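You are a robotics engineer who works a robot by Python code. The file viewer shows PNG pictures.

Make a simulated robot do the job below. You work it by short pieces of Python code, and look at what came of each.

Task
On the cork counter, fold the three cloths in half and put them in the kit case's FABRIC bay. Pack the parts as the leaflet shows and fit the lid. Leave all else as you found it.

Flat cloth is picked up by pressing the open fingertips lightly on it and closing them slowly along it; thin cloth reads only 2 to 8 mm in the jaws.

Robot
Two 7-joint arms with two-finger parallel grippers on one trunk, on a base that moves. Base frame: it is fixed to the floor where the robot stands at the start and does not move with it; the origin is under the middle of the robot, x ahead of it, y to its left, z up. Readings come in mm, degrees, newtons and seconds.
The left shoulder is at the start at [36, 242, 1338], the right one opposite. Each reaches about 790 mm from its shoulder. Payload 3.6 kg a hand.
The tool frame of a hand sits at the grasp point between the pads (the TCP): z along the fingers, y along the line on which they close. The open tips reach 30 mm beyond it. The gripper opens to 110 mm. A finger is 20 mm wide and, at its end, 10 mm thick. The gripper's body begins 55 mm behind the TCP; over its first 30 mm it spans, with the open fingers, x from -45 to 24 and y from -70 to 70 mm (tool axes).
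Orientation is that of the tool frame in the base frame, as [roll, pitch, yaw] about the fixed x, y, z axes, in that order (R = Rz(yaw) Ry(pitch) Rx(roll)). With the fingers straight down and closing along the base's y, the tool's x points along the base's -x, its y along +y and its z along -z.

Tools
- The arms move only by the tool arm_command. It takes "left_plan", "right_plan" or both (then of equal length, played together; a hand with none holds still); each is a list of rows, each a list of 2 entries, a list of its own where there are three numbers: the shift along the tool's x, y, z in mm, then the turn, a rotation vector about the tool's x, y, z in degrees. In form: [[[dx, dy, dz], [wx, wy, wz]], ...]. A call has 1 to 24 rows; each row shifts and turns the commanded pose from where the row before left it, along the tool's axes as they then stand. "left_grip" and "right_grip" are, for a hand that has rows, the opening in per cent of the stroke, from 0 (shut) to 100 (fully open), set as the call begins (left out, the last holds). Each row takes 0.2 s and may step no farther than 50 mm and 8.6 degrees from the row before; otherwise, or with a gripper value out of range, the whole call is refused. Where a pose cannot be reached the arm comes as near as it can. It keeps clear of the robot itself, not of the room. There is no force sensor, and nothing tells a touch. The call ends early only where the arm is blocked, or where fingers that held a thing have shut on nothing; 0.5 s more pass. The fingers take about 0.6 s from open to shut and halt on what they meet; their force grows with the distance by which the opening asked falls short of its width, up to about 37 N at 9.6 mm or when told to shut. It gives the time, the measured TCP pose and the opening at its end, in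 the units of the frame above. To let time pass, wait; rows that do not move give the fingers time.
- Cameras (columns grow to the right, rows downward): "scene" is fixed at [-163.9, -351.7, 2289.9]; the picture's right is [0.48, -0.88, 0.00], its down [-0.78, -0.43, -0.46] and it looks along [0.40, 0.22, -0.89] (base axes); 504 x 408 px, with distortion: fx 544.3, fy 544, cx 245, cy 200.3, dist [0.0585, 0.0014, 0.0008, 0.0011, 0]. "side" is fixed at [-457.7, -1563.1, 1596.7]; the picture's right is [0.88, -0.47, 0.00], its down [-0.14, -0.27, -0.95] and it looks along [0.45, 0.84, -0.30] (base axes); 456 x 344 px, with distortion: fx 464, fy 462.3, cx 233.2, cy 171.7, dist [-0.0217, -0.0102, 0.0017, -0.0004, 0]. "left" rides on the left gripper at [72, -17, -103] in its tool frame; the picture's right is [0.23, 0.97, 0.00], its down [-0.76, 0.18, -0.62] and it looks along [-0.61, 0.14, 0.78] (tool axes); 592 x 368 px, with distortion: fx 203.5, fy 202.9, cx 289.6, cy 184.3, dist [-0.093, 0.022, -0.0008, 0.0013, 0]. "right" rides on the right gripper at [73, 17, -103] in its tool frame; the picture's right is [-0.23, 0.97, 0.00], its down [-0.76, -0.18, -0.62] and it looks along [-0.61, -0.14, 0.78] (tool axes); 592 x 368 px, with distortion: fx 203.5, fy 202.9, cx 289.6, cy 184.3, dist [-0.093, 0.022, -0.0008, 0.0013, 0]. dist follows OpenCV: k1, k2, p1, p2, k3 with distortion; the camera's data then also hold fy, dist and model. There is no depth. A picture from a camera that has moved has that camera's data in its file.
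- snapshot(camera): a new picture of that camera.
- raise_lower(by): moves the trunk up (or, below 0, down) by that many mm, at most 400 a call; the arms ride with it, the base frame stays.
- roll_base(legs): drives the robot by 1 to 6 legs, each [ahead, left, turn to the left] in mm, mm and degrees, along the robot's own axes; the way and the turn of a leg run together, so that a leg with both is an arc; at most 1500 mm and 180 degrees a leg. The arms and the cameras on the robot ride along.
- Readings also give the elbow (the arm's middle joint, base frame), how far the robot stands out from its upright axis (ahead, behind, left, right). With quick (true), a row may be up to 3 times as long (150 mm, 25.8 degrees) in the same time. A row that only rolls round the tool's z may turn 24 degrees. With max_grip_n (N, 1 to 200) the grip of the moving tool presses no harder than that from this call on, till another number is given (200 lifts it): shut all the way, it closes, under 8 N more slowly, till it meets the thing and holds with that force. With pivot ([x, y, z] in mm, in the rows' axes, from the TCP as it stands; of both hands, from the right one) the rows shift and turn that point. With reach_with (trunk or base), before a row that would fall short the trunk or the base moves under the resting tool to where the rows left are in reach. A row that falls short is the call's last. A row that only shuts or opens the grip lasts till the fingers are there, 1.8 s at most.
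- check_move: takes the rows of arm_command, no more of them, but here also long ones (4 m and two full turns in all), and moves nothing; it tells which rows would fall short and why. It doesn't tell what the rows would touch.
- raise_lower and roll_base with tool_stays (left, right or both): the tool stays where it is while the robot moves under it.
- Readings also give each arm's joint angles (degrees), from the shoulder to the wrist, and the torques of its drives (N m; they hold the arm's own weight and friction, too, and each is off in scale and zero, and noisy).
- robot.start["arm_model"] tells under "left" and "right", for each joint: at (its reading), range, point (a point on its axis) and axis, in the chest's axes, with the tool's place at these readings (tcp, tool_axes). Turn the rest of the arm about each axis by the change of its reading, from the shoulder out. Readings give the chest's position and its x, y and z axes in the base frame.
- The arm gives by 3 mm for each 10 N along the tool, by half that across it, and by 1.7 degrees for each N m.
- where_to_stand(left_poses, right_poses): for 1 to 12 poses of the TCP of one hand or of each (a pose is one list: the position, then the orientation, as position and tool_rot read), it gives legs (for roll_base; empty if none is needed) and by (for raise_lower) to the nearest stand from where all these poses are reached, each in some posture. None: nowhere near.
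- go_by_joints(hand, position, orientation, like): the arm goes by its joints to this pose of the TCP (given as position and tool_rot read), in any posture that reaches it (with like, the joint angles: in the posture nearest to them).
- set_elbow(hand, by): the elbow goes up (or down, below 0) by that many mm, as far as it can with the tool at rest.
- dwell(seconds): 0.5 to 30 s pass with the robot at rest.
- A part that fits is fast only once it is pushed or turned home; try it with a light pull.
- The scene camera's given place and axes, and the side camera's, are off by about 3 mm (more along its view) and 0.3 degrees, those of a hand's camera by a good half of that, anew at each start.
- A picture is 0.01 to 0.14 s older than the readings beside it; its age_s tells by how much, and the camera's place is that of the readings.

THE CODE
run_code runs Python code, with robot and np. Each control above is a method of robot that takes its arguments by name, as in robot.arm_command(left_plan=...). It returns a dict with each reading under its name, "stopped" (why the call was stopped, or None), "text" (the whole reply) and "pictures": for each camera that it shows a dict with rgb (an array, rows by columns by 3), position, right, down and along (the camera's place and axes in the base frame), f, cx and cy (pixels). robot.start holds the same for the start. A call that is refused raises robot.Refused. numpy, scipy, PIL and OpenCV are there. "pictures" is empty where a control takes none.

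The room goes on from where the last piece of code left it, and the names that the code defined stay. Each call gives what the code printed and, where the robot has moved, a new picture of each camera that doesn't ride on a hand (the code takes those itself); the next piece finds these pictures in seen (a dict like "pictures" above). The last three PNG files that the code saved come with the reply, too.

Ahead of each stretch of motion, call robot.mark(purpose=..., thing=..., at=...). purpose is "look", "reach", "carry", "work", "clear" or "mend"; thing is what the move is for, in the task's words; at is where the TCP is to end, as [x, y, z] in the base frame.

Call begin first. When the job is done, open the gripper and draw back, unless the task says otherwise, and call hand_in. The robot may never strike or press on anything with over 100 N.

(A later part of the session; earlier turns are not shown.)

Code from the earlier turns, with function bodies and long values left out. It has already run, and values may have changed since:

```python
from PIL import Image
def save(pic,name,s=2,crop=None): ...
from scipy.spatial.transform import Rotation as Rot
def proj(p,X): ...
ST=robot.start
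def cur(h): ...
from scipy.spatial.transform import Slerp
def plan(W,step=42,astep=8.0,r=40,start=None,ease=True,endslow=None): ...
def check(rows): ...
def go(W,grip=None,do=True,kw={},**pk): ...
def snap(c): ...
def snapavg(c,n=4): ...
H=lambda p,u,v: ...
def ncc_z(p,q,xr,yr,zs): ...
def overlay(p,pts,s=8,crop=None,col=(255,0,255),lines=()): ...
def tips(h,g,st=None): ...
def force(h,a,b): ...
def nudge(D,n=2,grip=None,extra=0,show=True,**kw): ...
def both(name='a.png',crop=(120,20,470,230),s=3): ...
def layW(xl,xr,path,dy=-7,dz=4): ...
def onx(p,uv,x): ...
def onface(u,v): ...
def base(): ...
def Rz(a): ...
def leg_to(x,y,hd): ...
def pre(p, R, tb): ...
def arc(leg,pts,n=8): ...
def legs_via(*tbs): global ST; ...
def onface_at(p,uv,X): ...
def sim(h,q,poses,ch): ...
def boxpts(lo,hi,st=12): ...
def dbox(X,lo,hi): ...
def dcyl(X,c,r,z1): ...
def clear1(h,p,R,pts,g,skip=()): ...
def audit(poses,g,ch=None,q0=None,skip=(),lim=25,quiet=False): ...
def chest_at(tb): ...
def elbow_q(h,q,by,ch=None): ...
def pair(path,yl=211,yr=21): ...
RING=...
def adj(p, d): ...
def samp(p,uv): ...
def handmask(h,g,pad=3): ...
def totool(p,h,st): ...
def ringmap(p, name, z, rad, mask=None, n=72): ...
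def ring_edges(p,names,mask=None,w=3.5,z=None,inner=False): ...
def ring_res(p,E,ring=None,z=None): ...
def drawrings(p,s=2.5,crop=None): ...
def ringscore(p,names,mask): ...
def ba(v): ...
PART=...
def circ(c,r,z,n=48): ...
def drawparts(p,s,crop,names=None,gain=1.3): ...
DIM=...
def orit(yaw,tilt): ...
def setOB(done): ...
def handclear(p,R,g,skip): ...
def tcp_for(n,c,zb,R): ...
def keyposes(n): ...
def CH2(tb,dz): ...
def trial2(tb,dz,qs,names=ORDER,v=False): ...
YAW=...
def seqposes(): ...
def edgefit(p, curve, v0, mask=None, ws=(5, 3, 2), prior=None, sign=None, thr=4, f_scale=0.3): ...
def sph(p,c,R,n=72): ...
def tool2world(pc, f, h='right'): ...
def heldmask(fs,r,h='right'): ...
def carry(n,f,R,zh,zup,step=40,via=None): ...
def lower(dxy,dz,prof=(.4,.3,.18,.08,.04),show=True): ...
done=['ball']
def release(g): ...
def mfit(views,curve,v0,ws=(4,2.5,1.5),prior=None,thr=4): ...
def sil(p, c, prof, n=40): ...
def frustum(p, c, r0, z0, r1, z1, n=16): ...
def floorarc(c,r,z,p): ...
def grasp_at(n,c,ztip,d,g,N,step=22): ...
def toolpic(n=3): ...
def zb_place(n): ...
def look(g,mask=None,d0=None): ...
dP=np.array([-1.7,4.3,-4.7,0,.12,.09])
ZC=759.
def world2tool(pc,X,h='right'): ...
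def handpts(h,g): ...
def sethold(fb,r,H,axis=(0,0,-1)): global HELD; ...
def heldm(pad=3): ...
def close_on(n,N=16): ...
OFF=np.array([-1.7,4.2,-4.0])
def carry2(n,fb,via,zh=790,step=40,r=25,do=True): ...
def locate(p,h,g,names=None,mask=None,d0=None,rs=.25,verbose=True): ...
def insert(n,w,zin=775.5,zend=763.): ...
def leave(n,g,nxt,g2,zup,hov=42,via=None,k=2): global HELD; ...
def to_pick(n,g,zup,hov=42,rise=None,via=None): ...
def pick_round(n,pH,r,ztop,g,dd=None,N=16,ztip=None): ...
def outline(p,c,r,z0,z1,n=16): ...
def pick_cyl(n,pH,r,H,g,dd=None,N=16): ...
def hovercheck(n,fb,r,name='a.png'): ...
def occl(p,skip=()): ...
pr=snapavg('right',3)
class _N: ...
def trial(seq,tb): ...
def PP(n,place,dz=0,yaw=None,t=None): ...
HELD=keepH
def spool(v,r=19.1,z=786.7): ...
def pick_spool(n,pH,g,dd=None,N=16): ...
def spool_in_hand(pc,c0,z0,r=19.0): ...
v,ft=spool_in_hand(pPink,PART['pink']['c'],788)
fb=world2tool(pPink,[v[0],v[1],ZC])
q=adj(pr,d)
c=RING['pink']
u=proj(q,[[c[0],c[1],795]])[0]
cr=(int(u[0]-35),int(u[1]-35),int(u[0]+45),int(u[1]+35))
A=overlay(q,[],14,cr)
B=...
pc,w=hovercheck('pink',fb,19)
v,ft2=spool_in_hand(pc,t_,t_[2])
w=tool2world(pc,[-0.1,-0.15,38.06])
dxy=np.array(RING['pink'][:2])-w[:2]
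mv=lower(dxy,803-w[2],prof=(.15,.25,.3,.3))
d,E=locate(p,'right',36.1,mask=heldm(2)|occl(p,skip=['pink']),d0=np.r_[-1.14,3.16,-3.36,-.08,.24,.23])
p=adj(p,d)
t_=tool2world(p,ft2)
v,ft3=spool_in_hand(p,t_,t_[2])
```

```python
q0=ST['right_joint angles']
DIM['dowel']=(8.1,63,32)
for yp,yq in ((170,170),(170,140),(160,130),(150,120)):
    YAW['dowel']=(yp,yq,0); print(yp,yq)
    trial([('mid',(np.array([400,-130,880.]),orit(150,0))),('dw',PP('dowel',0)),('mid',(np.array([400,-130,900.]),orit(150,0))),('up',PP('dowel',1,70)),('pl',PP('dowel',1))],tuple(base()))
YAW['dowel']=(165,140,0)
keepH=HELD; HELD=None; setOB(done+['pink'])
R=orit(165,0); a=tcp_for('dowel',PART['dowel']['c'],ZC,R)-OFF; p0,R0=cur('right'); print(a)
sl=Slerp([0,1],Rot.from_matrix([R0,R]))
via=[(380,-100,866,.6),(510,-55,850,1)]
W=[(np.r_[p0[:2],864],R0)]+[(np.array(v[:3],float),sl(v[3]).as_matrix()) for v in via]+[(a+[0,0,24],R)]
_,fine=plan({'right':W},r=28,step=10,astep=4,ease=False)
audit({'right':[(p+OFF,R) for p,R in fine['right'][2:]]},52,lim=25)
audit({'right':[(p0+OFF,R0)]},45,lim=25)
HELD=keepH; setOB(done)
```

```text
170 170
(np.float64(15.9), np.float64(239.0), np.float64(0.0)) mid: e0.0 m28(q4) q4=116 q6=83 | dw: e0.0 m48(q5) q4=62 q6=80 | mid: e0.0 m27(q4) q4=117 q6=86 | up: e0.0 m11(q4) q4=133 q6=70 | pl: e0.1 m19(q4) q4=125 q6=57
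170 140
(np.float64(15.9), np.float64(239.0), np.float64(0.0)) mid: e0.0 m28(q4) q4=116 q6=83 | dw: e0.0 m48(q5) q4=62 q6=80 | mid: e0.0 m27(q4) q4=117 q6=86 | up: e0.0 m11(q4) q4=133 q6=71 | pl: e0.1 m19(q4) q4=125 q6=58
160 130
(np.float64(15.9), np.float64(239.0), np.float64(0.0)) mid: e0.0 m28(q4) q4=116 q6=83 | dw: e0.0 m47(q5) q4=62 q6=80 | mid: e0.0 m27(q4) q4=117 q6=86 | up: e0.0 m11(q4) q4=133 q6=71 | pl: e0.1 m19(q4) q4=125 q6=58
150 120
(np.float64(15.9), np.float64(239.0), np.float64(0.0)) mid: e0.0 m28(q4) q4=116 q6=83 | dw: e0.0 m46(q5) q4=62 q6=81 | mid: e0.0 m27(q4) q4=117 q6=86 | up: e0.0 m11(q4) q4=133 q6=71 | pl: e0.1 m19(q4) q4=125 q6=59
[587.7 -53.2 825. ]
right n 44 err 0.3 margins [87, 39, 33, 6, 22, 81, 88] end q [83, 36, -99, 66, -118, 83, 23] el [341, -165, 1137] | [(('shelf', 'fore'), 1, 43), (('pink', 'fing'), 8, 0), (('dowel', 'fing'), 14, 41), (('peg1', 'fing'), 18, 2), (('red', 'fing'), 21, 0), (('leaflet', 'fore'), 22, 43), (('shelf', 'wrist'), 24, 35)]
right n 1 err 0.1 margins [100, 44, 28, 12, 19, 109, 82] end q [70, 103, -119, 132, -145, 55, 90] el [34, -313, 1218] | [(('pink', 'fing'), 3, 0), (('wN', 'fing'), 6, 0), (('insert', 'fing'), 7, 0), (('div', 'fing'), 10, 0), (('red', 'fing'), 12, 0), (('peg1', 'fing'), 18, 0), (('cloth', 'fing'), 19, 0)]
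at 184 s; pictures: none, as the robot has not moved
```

```python
keepH=HELD; HELD=None; setOB(done+['pink'])
for t in (-12,-18,-25):
  for yp,yq in ((180,215),):
    YAW['dowel']=(yp,yq,t); print(t,yp,yq)
    trial([('mid',(np.array([400,-130,880.]),orit(150,t))),('dw',PP('dowel',0)),('mid',(np.array([400,-130,900.]),orit(200,t))),('up',PP('dowel',1,70)),('pl',PP('dowel',1))],tuple(base()))
    R=orit(yp,t); a=tcp_for('dowel',PART['dowel']['c'],ZC,R)-OFF; p0,R0=cur('right')
    sl=Slerp([0,1],Rot.from_matrix([R0,R]))
    via=[(370,-105,868,.6),(505,-55,856,1)]
    W=[(np.r_[p0[:2],864],R0)]+[(np.array(v[:3],float),sl(v[3]).as_matrix()) for v in via]+[(a+[0,0,28],R)]
    _,fine=plan({'right':W},r=28,step=10,astep=4,ease=False)
    audit({'right':[(p+OFF,R) for p,R in fine['right'][4:]]},50,lim=30)
HELD=keepH; setOB(done)
```

```text
-12 180 215
(np.float64(15.9), np.float64(239.0), np.float64(0.0)) mid: e0.0 m19(q5) q4=124 q6=81 | dw: e0.0 m39(q5) q4=77 q6=67 | mid: e0.0 m21(q4) q4=123 q6=70 | up: e0.0 m14(q4) q4=130 q6=54 | pl: e0.1 m21(q3) q4=122 q6=42
right n 42 err 0.2 margins [88, 40, 36, 6, 20, 86, 91] end q [82, 44, -99, 81, -127, 71, 24] el [317, -199, 1140] | [(('shelf', 'fore'), 15, 41), (('dowel', 'fing'), 17, 40), (('pink', 'fing'), 18, 0), (('peg1', 'fing'), 18, 0), (('shelf', 'wrist'), 25, 37), (('red', 'fing'), 29, 0)]
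-18 180 215
(np.float64(15.9), np.float64(239.0), np.float64(0.0)) mid: e0.0 m10(q5) q4=127 q6=81 | dw: e0.0 m32(q5) q4=83 q6=61 | mid: e0.0 m18(q4) q4=126 q6=62 | up: e0.0 m16(q4) q4=128 q6=45 | pl: e0.1 m20(q3) q4=120 q6=33
right n 42 err 0.2 margins [89, 39, 36, 5, 15, 88, 91] end q [81, 47, -100, 87, -133, 66, 32] el [307, -210, 1139] | [(('dowel', 'fing'), 17, 40), (('pink', 'fing'), 18, 0), (('peg1', 'fing'), 18, 0), (('shelf', 'fore'), 29, 41), (('red', 'fing'), 29, 0)]
-25 180 215
(np.float64(15.9), np.float64(239.0), np.float64(0.0)) mid: e0.2 m1(q5) q4=130 q6=75 | dw: e0.0 m14(q3) q4=89 q6=40 | mid: e0.0 m1(q3) q4=128 q6=51 | up: e0.0 m8(q2) q4=125 q6=61 | pl: e0.1 m11(q2) q4=117 q6=53
right n 41 err 0.2 margins [89, 39, 36, 5, 8, 89, 90] end q [81, 49, -101, 92, -142, 60, 43] el [296, -221, 1138] | [(('dowel', 'fing'), 17, 39), (('peg1', 'fing'), 17, 0), (('pink', 'fing'), 18, 0), (('red', 'fing'), 28, 7)]
at 184 s; pictures: none, as the robot has not moved
```

```python
YAW['dowel']=(180,205,-18); PART['dowel']['prof']=[(8.1,0),(8.1,63)]
leave('pink',45,'dowel',45,864,hov=30,via=[(370,-105,868,.65),(505,-55,858,1)])
pH=adj(snapavg('right',4),dP)
drawparts(pH,6,(200,50,400,220),['dowel']).save('a.png')
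v,e=mfit([(pH,handmask('right',45))],lambda v,p:outline(p,v[:2],v[2],ZC,v[3]),[*PART['dowel']['c'],8.1,822],ws=(4,2,1.5),prior=lambda v:[(v[2]-8.1)*2]); print(v,e)
```

```text
right moved [-0.7 -0.3  0.5] at [193.1, -195.3, 822.1] [-179.9, 0.1, -60.4] gap 45.1 dF [ 0.6  0.2 -2. ]
right n 31 err 0.3 margins [89, 39, 35, 5, 14, 88, 90] end q [81, 47, -99, 87, -133, 66, 32] el [306, -211, 1139] | []
check 13 rows: every row is in reach
[580.3, -50.5, 853.9] [180.0, -18.1, 0.4] 45.1 [81.2, 47.2, -98.2, 87.4, -133.3, 66.9, 30.8] None
[584.57 -49.08   8.13 820.54] [(60, 0.11)]
at 188 s; pictures: scene, side, a.png
```

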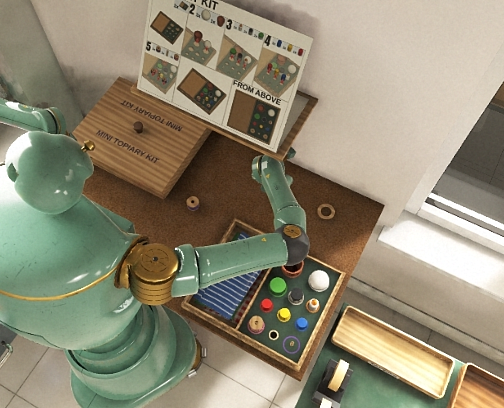

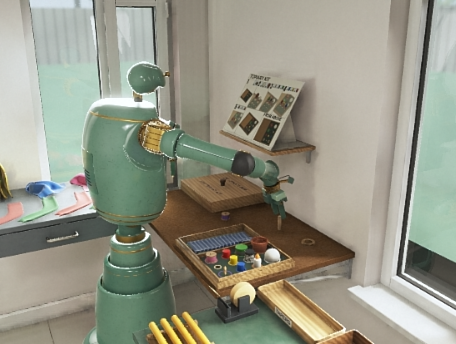

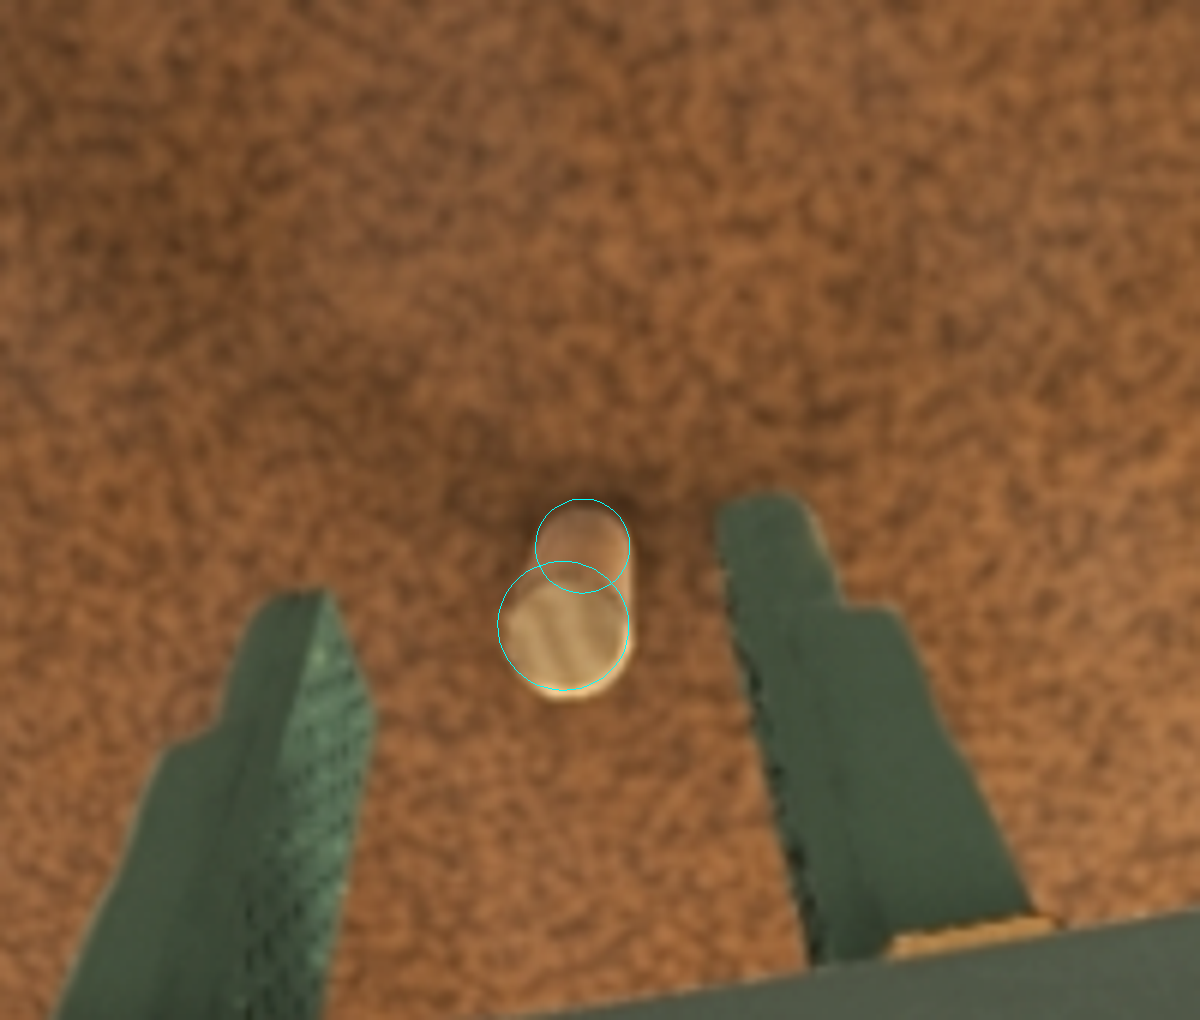

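```python
PART['dowel']['c']=[584.57,-49.08]; DIM['dowel']=(8.1,62,32)
pc,fb=pick_cyl('dowel',pH,8.1,61.5,30); pDow=pc
print(ST['right_finger_gap'])
if fb is not None: carry2('dowel',fb,via=[(0,0,850,0),(490,-80,885,.2),(380,-130,905,.5),(0,0,898,1)],zh=787,do=False)
```

```text
hover [584.57 -49.07   8.14] [(60, 0.11)]
right n 2 err 0.0 margins [91, 68, 49, 58, 29, 99, 139] end q [77, 45, -98, 84, -135, 63, 33] el [307, -204, 1122] | []
at [579.4, -53.4, 824.0] want [579.2 -53.4 824.6] None
two views [584.79 -48.99   8.18 759.17 820.79] [(44, 0.26), (60, 0.18)]
near [585.03 -48.75] [(48, 0.29)]
right moved [ 0.1 -0.8  0.6] at [579.5, -54.2, 824.6] [-179.9, -17.9, -0.1] gap 15.3 dF [0.1 0.1 0.5]
held [584.9  -49.06] [(21, 0.13)] [-11.71  -1.07  59.68]
15.3
right n 37 err 0.3 margins [87, 21, 27, 8, 24, 95, 138] end q [72, 121, -120, 125, -110, 27, -29] el [-49, -284, 1254] | [(('insert', 'held'), 6, 36)]
check 15 rows: every row is in reach
at 190 s; pictures: scene, side, b.png
```

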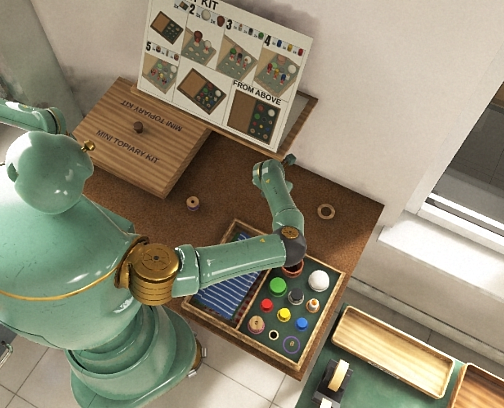

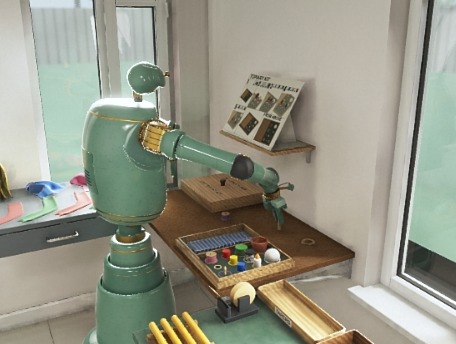

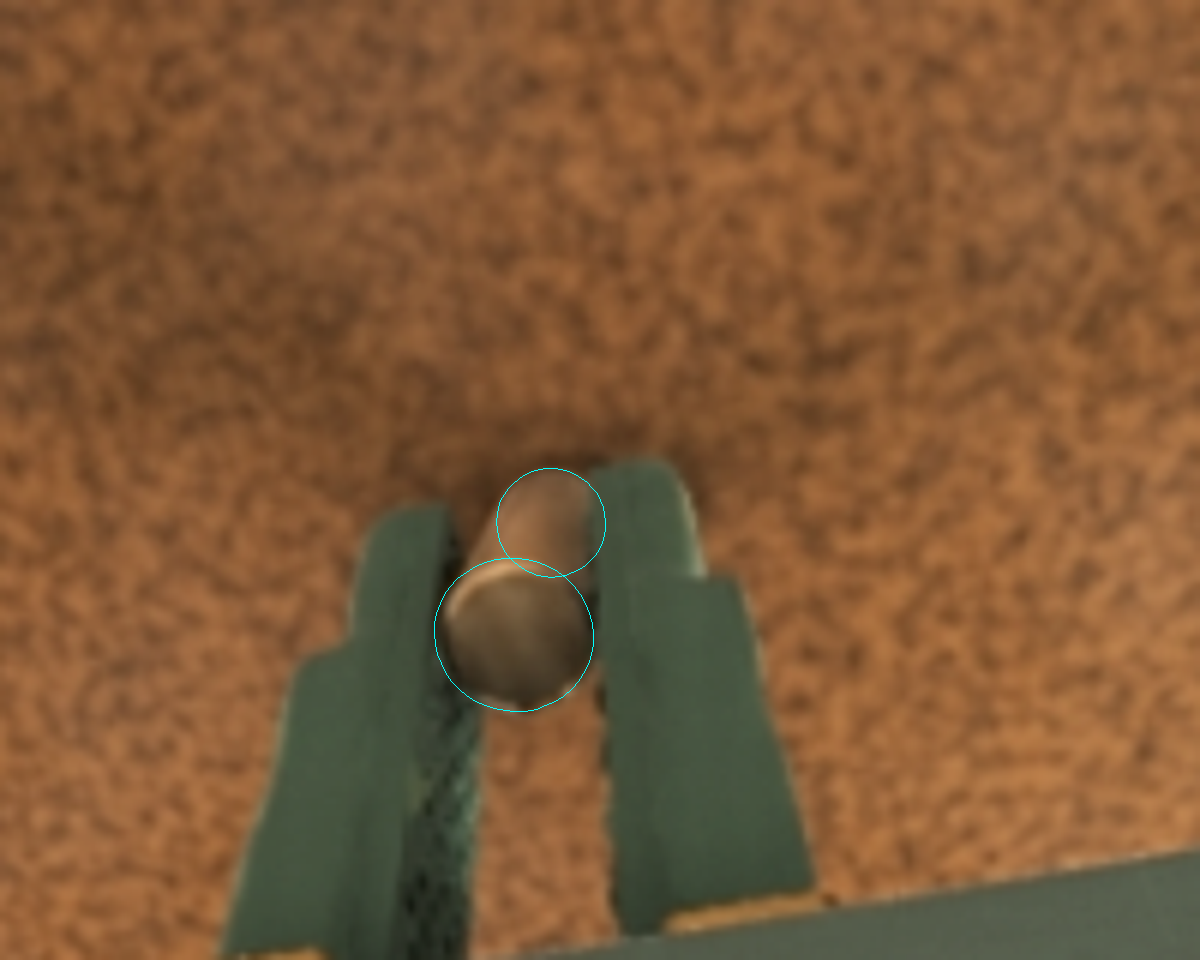

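```python
fb=np.array([fb[0],-0.4,fb[2]])
carry2('dowel',fb,via=[(0,0,850,0),(490,-80,885,.2),(380,-130,905,.5),(0,0,898,1)],zh=787)
pc,w=hovercheck('dowel',fb,8.1)
v,e=mfit([(pc,handmask('right',15.3,1))],lambda v,p:outline(p,v[:2],8.15,w[2],w[2]+61.5),w[:2],ws=(2.5,1.5)); print(v,e,world2tool(pc,[*v,w[2]]))
overlay(pc,[],10,(235,100,345,195),lines=outline(pc,v,8.15,w[2],w[2]+61.5)+[circ(RING['dowel'],13.7,780)]).save('b.png')
```

```text
right n 37 err 0.3 margins [87, 21, 27, 8, 24, 95, 138] end q [72, 121, -120, 125, -110, 27, -29] el [-49, -284, 1254] | [(('insert', 'held'), 6, 36)]
check 15 rows: every row is in reach
[185.7, -252.2, 851.6] [179.7, -18.0, 24.9] 15.3 [73.6, 122.3, -119.9, 125.5, -110.0, 29.5, -31.2] None
locate [ 0.08  4.29 -3.65 -0.54  0.6   0.25] n 211 ['blue', 'dark', 'dowel', 'glue', 'pink', 'purple', 'red', 'yellow'] rms 0.13
bottom [ 190.72 -247.31  787.63] ring [ 191.62 -246.21] corr [0.9 1.1]
[ 190.58 -246.49] [(20, 0.23)] [-11.49559727  -1.20178788  59.74336143]
at 193 s; pictures: scene, side, a.png, b.png
```

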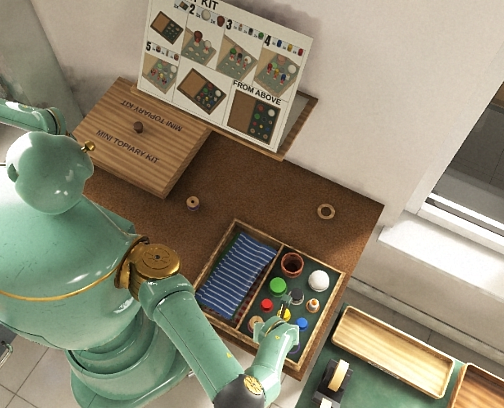

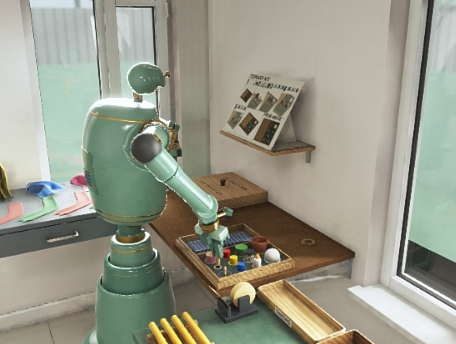

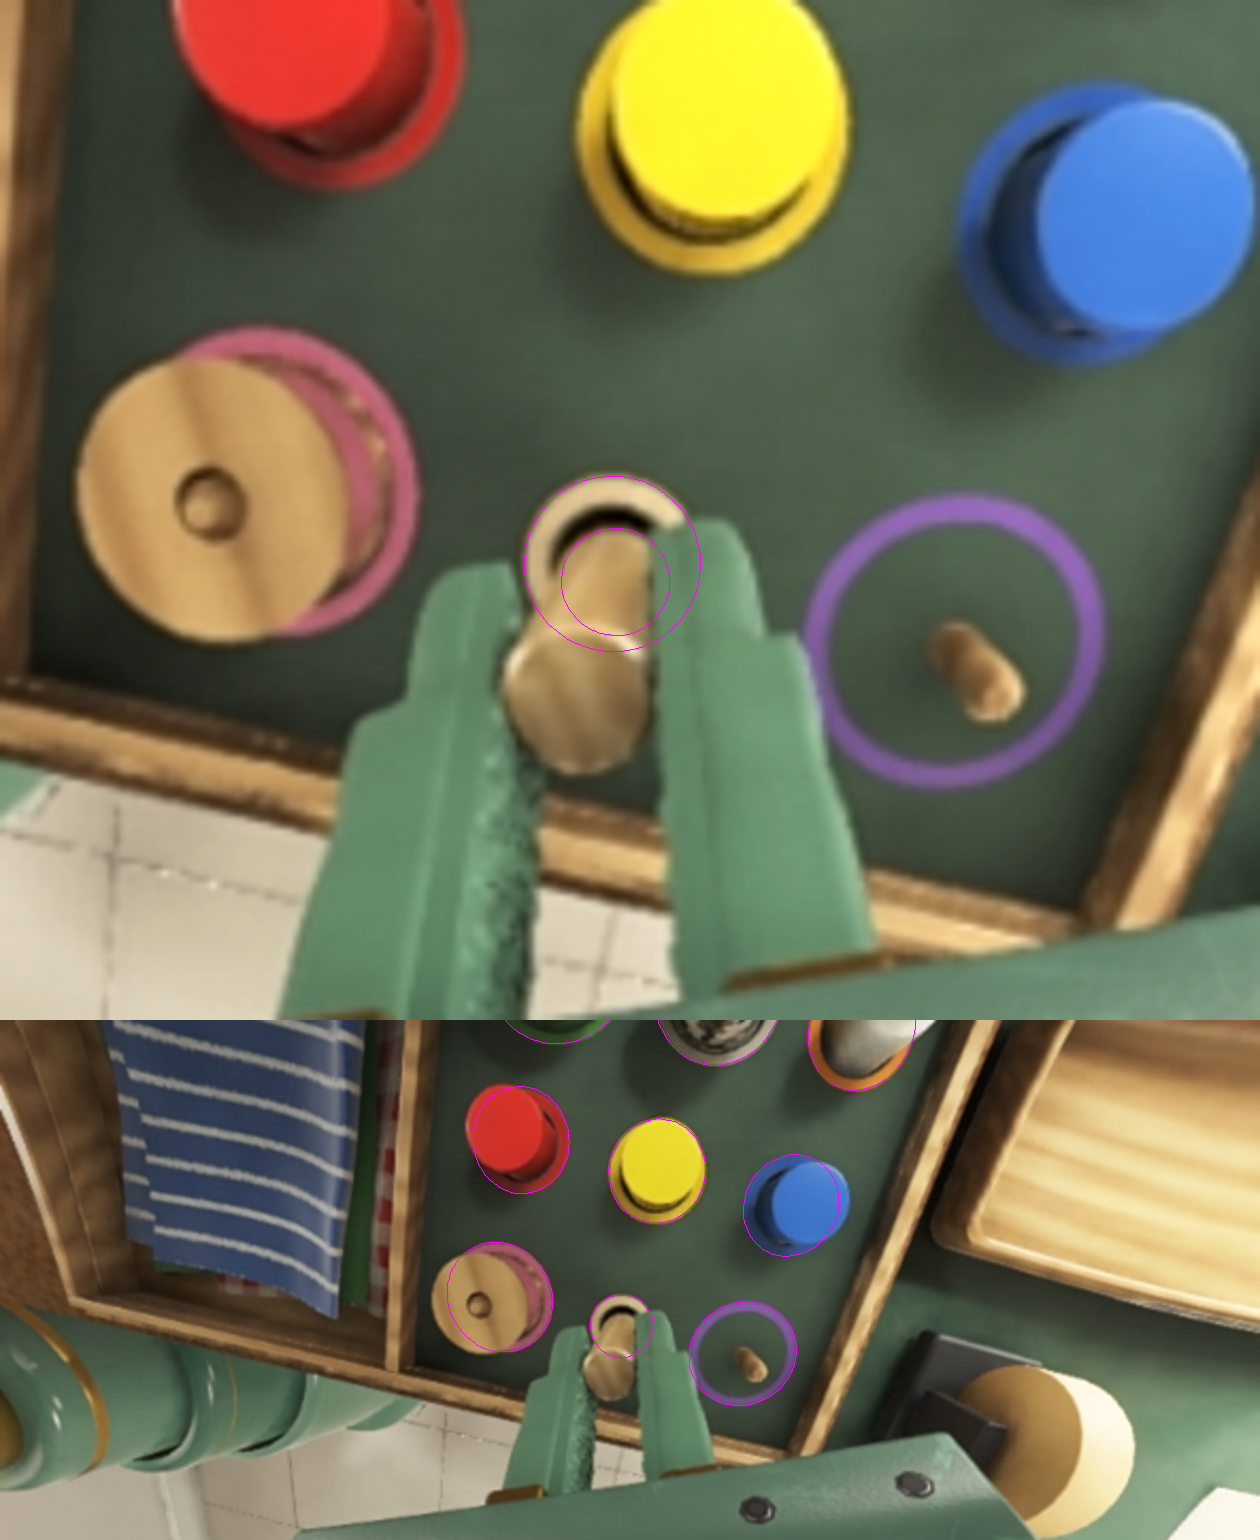

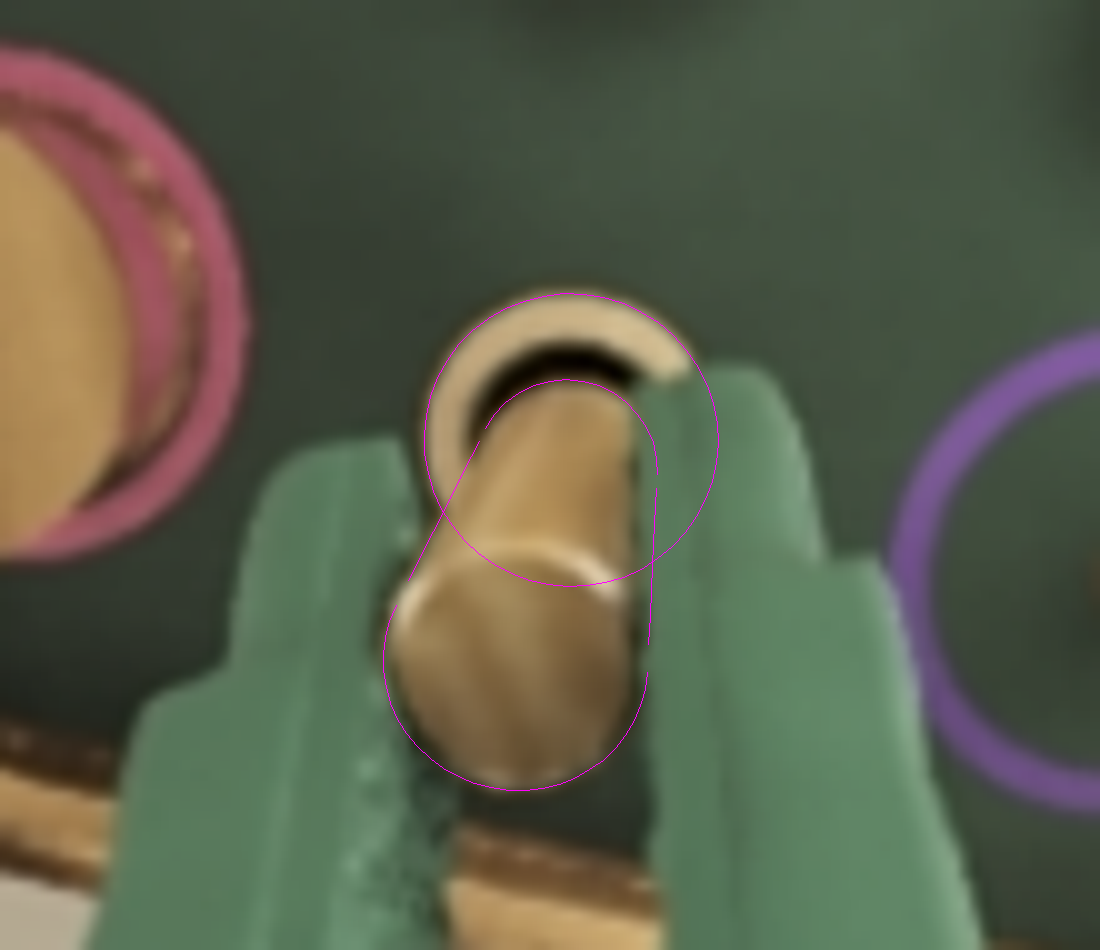

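```python
w2=np.array([190.6,-246.7,w[2]])
insert('dowel',w2,zend=763.0)
p=snapavg('right',4); d,E=locate(p,'right',15.3,mask=heldm(2)|occl(p,skip=['dowel']),d0=np.r_[0.08,4.29,-3.65,-.54,.6,.25]); p=adj(p,d); print(tool2world(p,fb))
save(p,'a.png',6,(190,50,400,220))
```

```text
asked [  1.    0.5 -12.1] moved [  1.9  -0.2 -11.4] at [187.6, -252.4, 840.2] [179.8, -18.0, 24.8] gap 15.3 dF [-0.8 -0.   2.5]
asked [  0.    0.  -12.5] moved [ -0.4  -0.3 -12.1] at [187.2, -252.7, 828.1] [179.7, -18.0, 24.8] gap 15.3 dF [-1.1  0.1  2.5]
locate [ 0.14  4.47 -3.54 -0.57  0.67  0.25] n 180 ['blue', 'dark', 'glue', 'pink', 'purple', 'red', 'yellow'] rms 0.15
[ 192.08872369 -247.57680712  763.89178729]
at 195 s; pictures: scene, side, a.png
```

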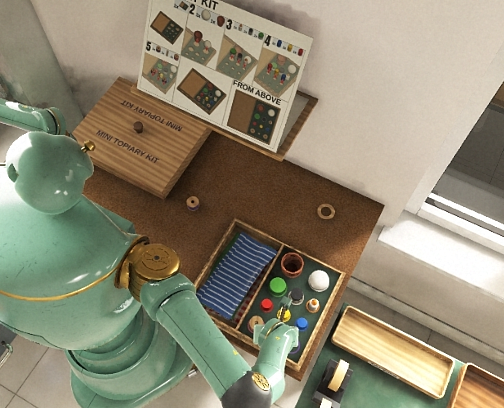

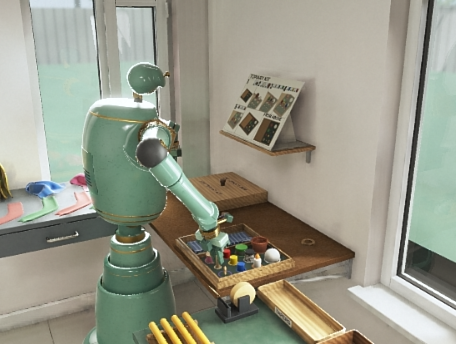

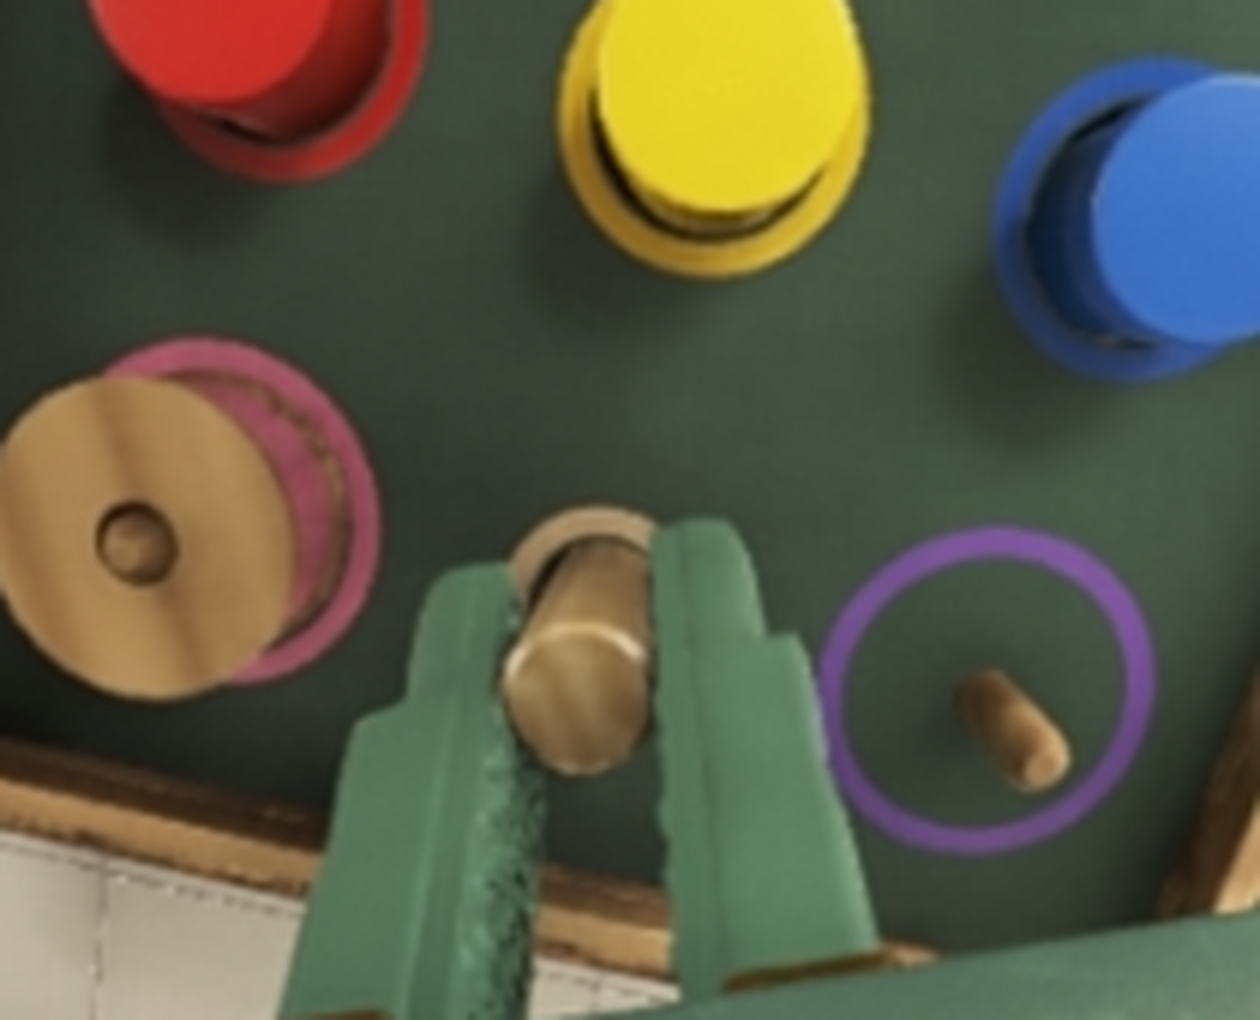

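```python
YAW['purple']=(125,118,0); q0=ST['right_joint angles']
keepH=HELD; HELD=None; setOB(done+['dowel'])
R=orit(125,0); a=tcp_for('purple',PART['purple']['c'],ZC,R)-OFF; p0,R0=cur('right'); print(a)
sl=Slerp([0,1],Rot.from_matrix([R0,R]))
via=[(300,-150,880,.45),(405,90,856,.95)]
W=[(np.r_[p0[:2],876],R0)]+[(np.array(v[:3],float),sl(v[3]).as_matrix()) for v in via]+[(a+[0,0,36],R)]
_,fine=plan({'right':W},r=28,step=10,astep=4,ease=False)
r_=audit({'right':[(p+OFF,R) for p,R in fine['right'][:7]]},28,lim=25)
audit({'right':[(p+OFF,R) for p,R in fine['right'][6:]]},52,lim=25,q0=r_)
rows,_=plan({'right':W+[(a,R),(a+[0,0,60],R),(np.array([320,-120,885.]),R),(np.array([230,-290,880.]),R),PP('purple',1,40),PP('purple',1)]},step=110,astep=20,r=5,ease=False)
print(len(rows['right']),robot.check_move(right_plan=rows['right'])['text'][:600])
HELD=keepH; setOB(done)
```

```text
[437.2 158.2 801. ]
right n 7 err 0.2 margins [94, 23, 23, 12, 41, 125, 143] end q [76, 122, -116, 132, -123, 39, -13] el [-56, -282, 1248] | [(('dowel', 'fing'), 6, 0), (('pink', 'fing'), 9, 0), (('peg2', 'fing'), 16, 0), (('insert', 'fing'), 21, 0), (('peg1', 'fing'), 23, 0), (('wN', 'fing'), 24, 0)]
right n 48 err 0.3 margins [79, 25, 26, 6, 16, 76, 62] end q [80, 24, -102, 100, -136, 88, 110] el [363, -104, 1111] | [(('purple', 'fing'), 16, 47), (('dowel', 'fing'), 23, 0)]
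12 every row is in reach
at 195 s; pictures: scene, side
```

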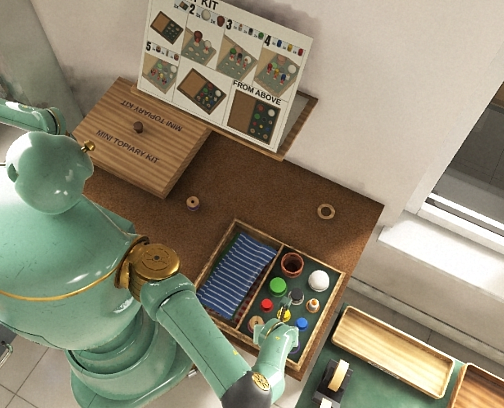

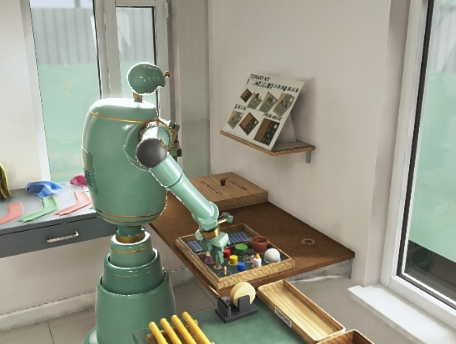

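```python
PART['purple']['prof']=[(19,0),(19,29.5)]
leave('dowel',28,'purple',52,886,hov=36,via=[(305,-150,882,.45),(405,90,856,.95)],k=3)
pH=adj(snapavg('right',4),dP)
drawparts(pH,2,None,['purple']).save('a.png')
v,e=mfit([(pH,handmask('right',52))],lambda v,p:spool(v,19,788.6),PART['purple']['c'],ws=(5,3,2,1.5)); print(v,e)
```

```text
right moved [0.4 0.2 0.5] at [187.6, -252.5, 828.6] [179.8, -18.0, 24.9] gap 28.3 dF [ 1.1 -0.3 -1.6]
right n 37 err 0.0 margins [81, 22, 30, 6, 16, 74, 63] end q [78, 24, -101, 100, -137, 90, 109] el [361, -105, 1106] | []
check 16 rows: every row is in reach
[436.3, 158.7, 836.3] [-179.9, 0.2, -54.8] 52.3 [77.9, 25.1, -99.7, 100.4, -137.9, 90.6, 107.5] None
[436.1 160.1] [(72, 0.2)]
at 200 s; pictures: scene, side, a.png
```

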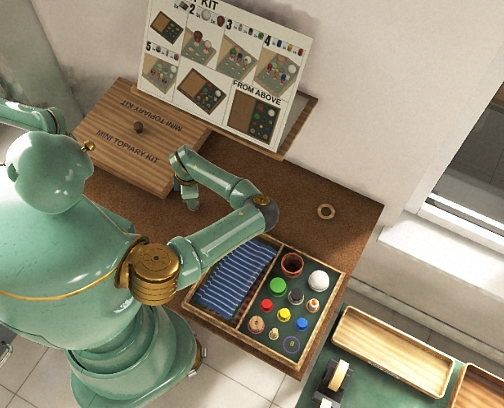

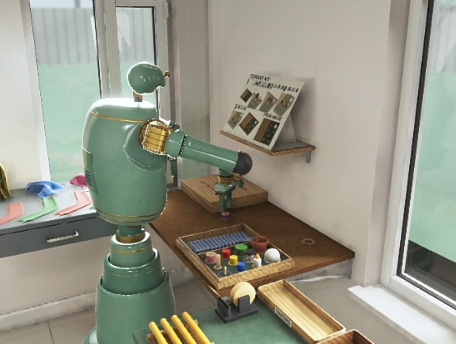

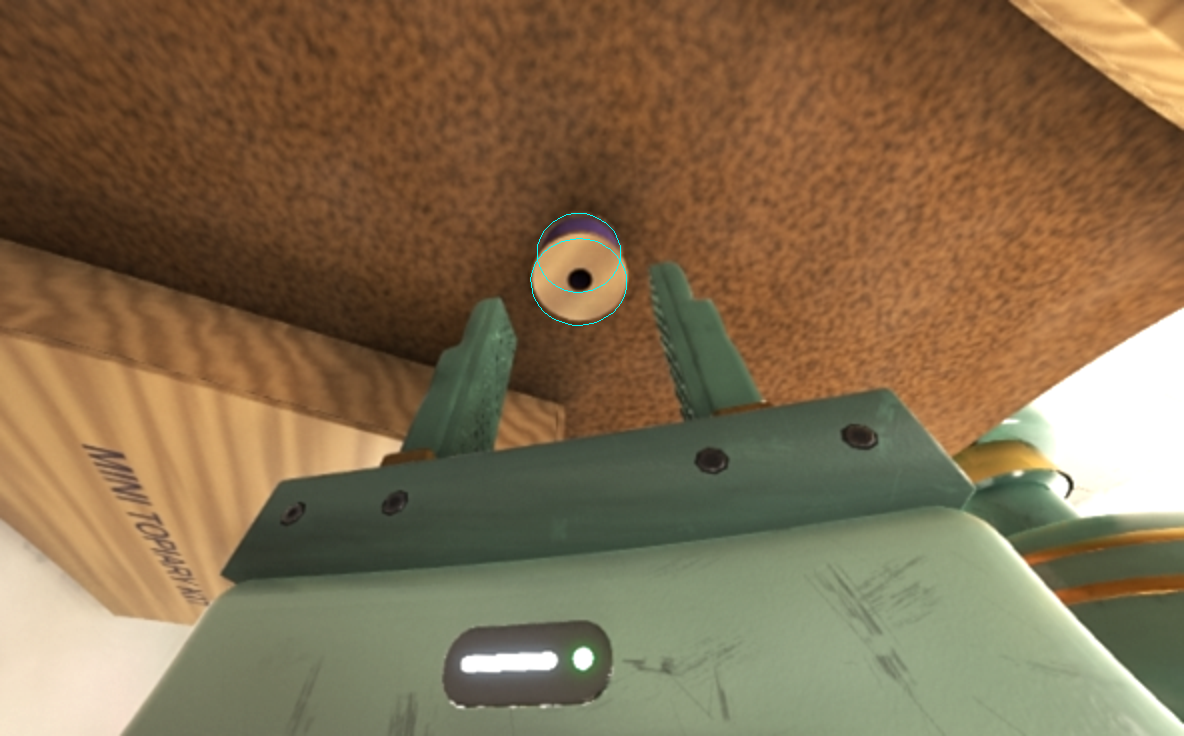

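```python
pPurH=pH; scFull=snapavg('scene',6); sdFull=snapavg('side',6)
def spool(v,r=19.0,z=788.6): return [circ(v[:2],r,z),circ(v[:2],4.8,z,24)]
PART['purple']['c']=[436.1,160.1]
pc,fb=pick_spool('purple',pH,50); pPur=pc
print(ST['right_finger_gap'])
v,ft=spool_in_hand(pc,PART['purple']['c'],788.6)
```

```text
hover [436.1 160.1] [(72, 0.2)]
right n 4 err 0.3 margins [94, 46, 46, 45, 24, 75, 64] end q [74, 23, -101, 95, -140, 87, 108] el [353, -100, 1083] | []
at [438.2, 155.9, 801.8] want [437.8 155.8 801.7] None
free z [436.26 161.11 786.57] [(66, 0.08)]
two views [435.86 161.43 785.85  19.06] [(66, 0.21), (72, 0.21)]
right moved [-0.5 -0.5  0.1] at [437.7, 155.4, 801.9] [-180.0, -0.2, -55.2] gap 35.7 dF [1.3 0.8 0.2]
held [436.51 159.94] [(51, 0.26)] [ 1.900e-01 -1.000e-02  3.816e+01]
held free z [436.02 161.18 786.58] [(50, 0.09)]
35.7
top [436.01 161.18 786.58] [(50, 0.09)] tool [-1.01 -0.22 10.58]
at 202 s; pictures: scene, side, a.png
```

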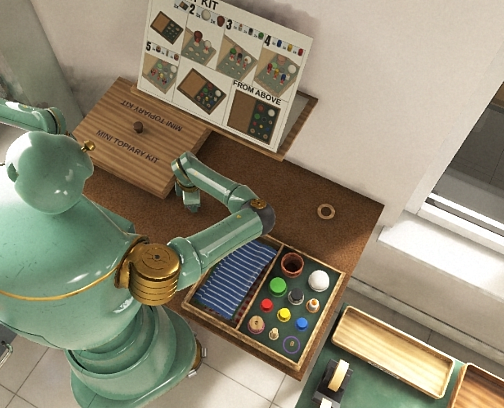

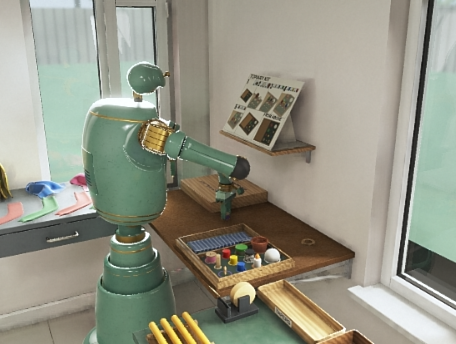

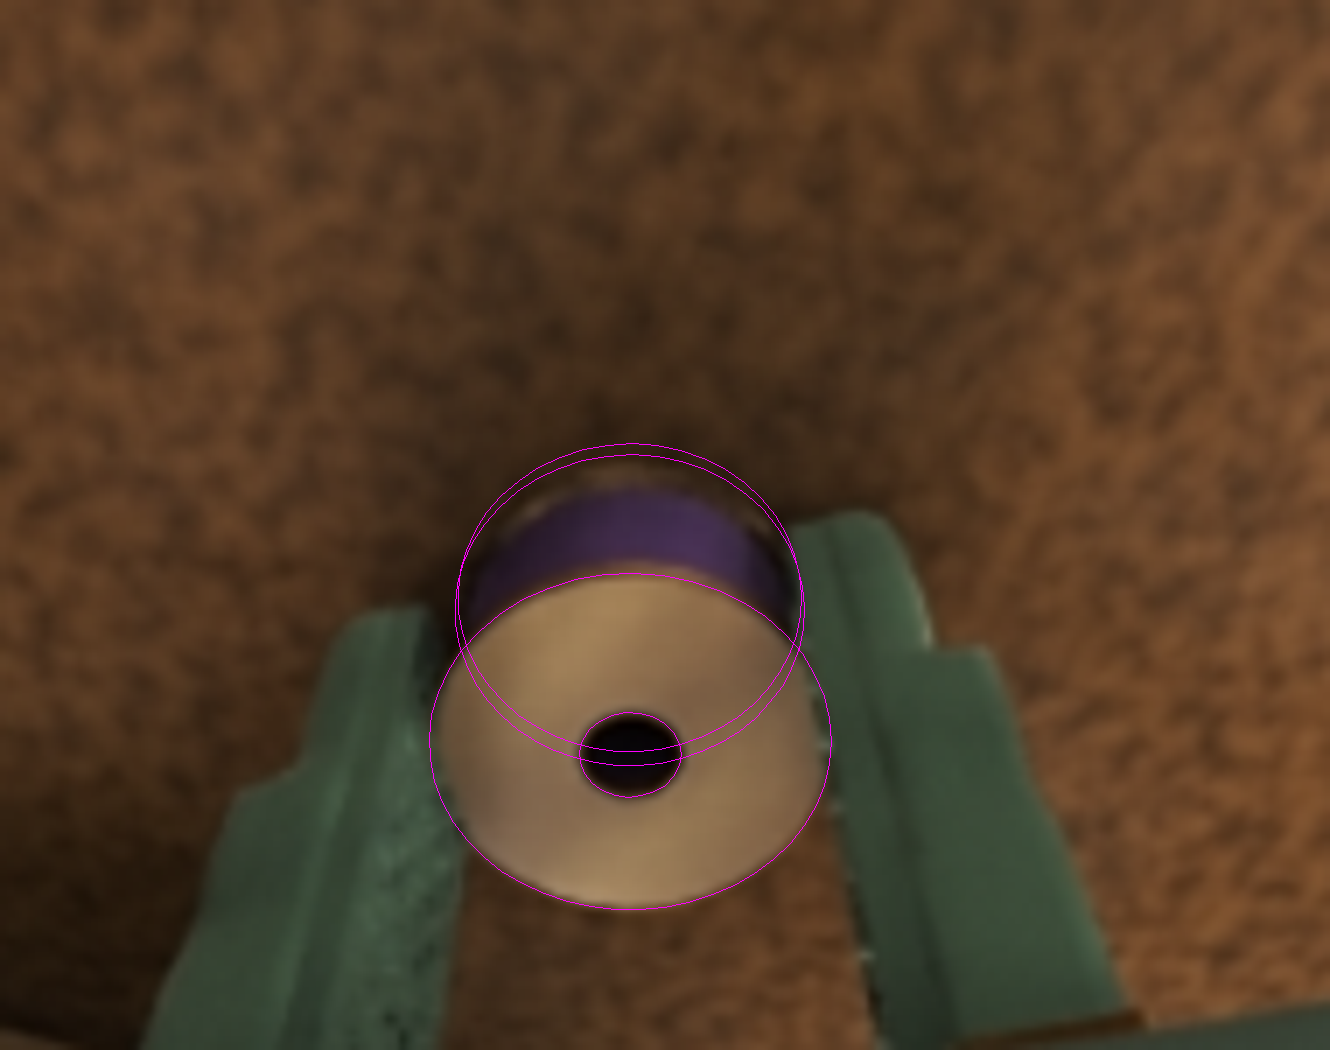

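```python
fb=np.array([-0.4,0.0,38.3]); sethold(fb,19.2,30,axis=cur('right')[1].T@[0,0,1])
via=[(0,0,856,0),(330,-70,882,.4),(240,-265,888,.9),(0,0,884,1)]
carry2('purple',fb,via=via,zh=818,do=False)
```

```text
right n 43 err 0.3 margins [89, 29, 33, 9, 23, 72, 63] end q [79, 116, -114, 119, -120, 60, 52] el [-30, -295, 1233] | []
check 17 rows: every row is in reach
at 202 s; pictures: scene, side
```

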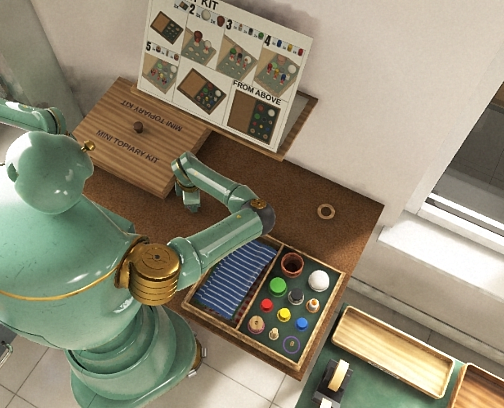

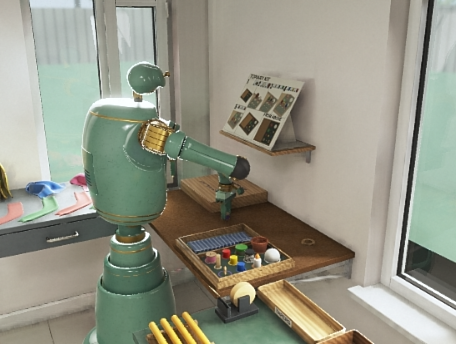

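```python
carry2('purple',fb,via=via,zh=818)
pc,w=hovercheck('purple',fb,19); pPurHov=pc
t_=tool2world(pc,ft); v,ft2=spool_in_hand(pc,t_,t_[2]); print('axis',cur('right')[1][:,2])
```

```text
right n 43 err 0.3 margins [89, 29, 33, 9, 23, 72, 63] end q [79, 116, -114, 119, -120, 60, 52] el [-30, -295, 1233] | []
check 17 rows: every row is in reach
[194.1, -306.2, 861.2] [179.6, 0.0, -61.7] 35.7 [80.3, 116.6, -113.0, 118.4, -119.8, 62.3, 49.5] None
locate [-1.83  3.19 -2.88 -0.12  0.27  0.14] n 214 ['ball', 'blue', 'dark', 'glue', 'green', 'purple', 'red', 'yellow'] rms 0.12
bottom [ 191.85 -302.45  820.14] ring [ 191.53 -301.2 ] corr [-0.32  1.26]
top [ 191.82 -301.35  847.36] [(49, 0.18)] tool [-1.4  -0.14 11.07]
axis [-0.00614684 -0.00330973 -0.99997563]
at 206 s; pictures: scene, side, a.png
```

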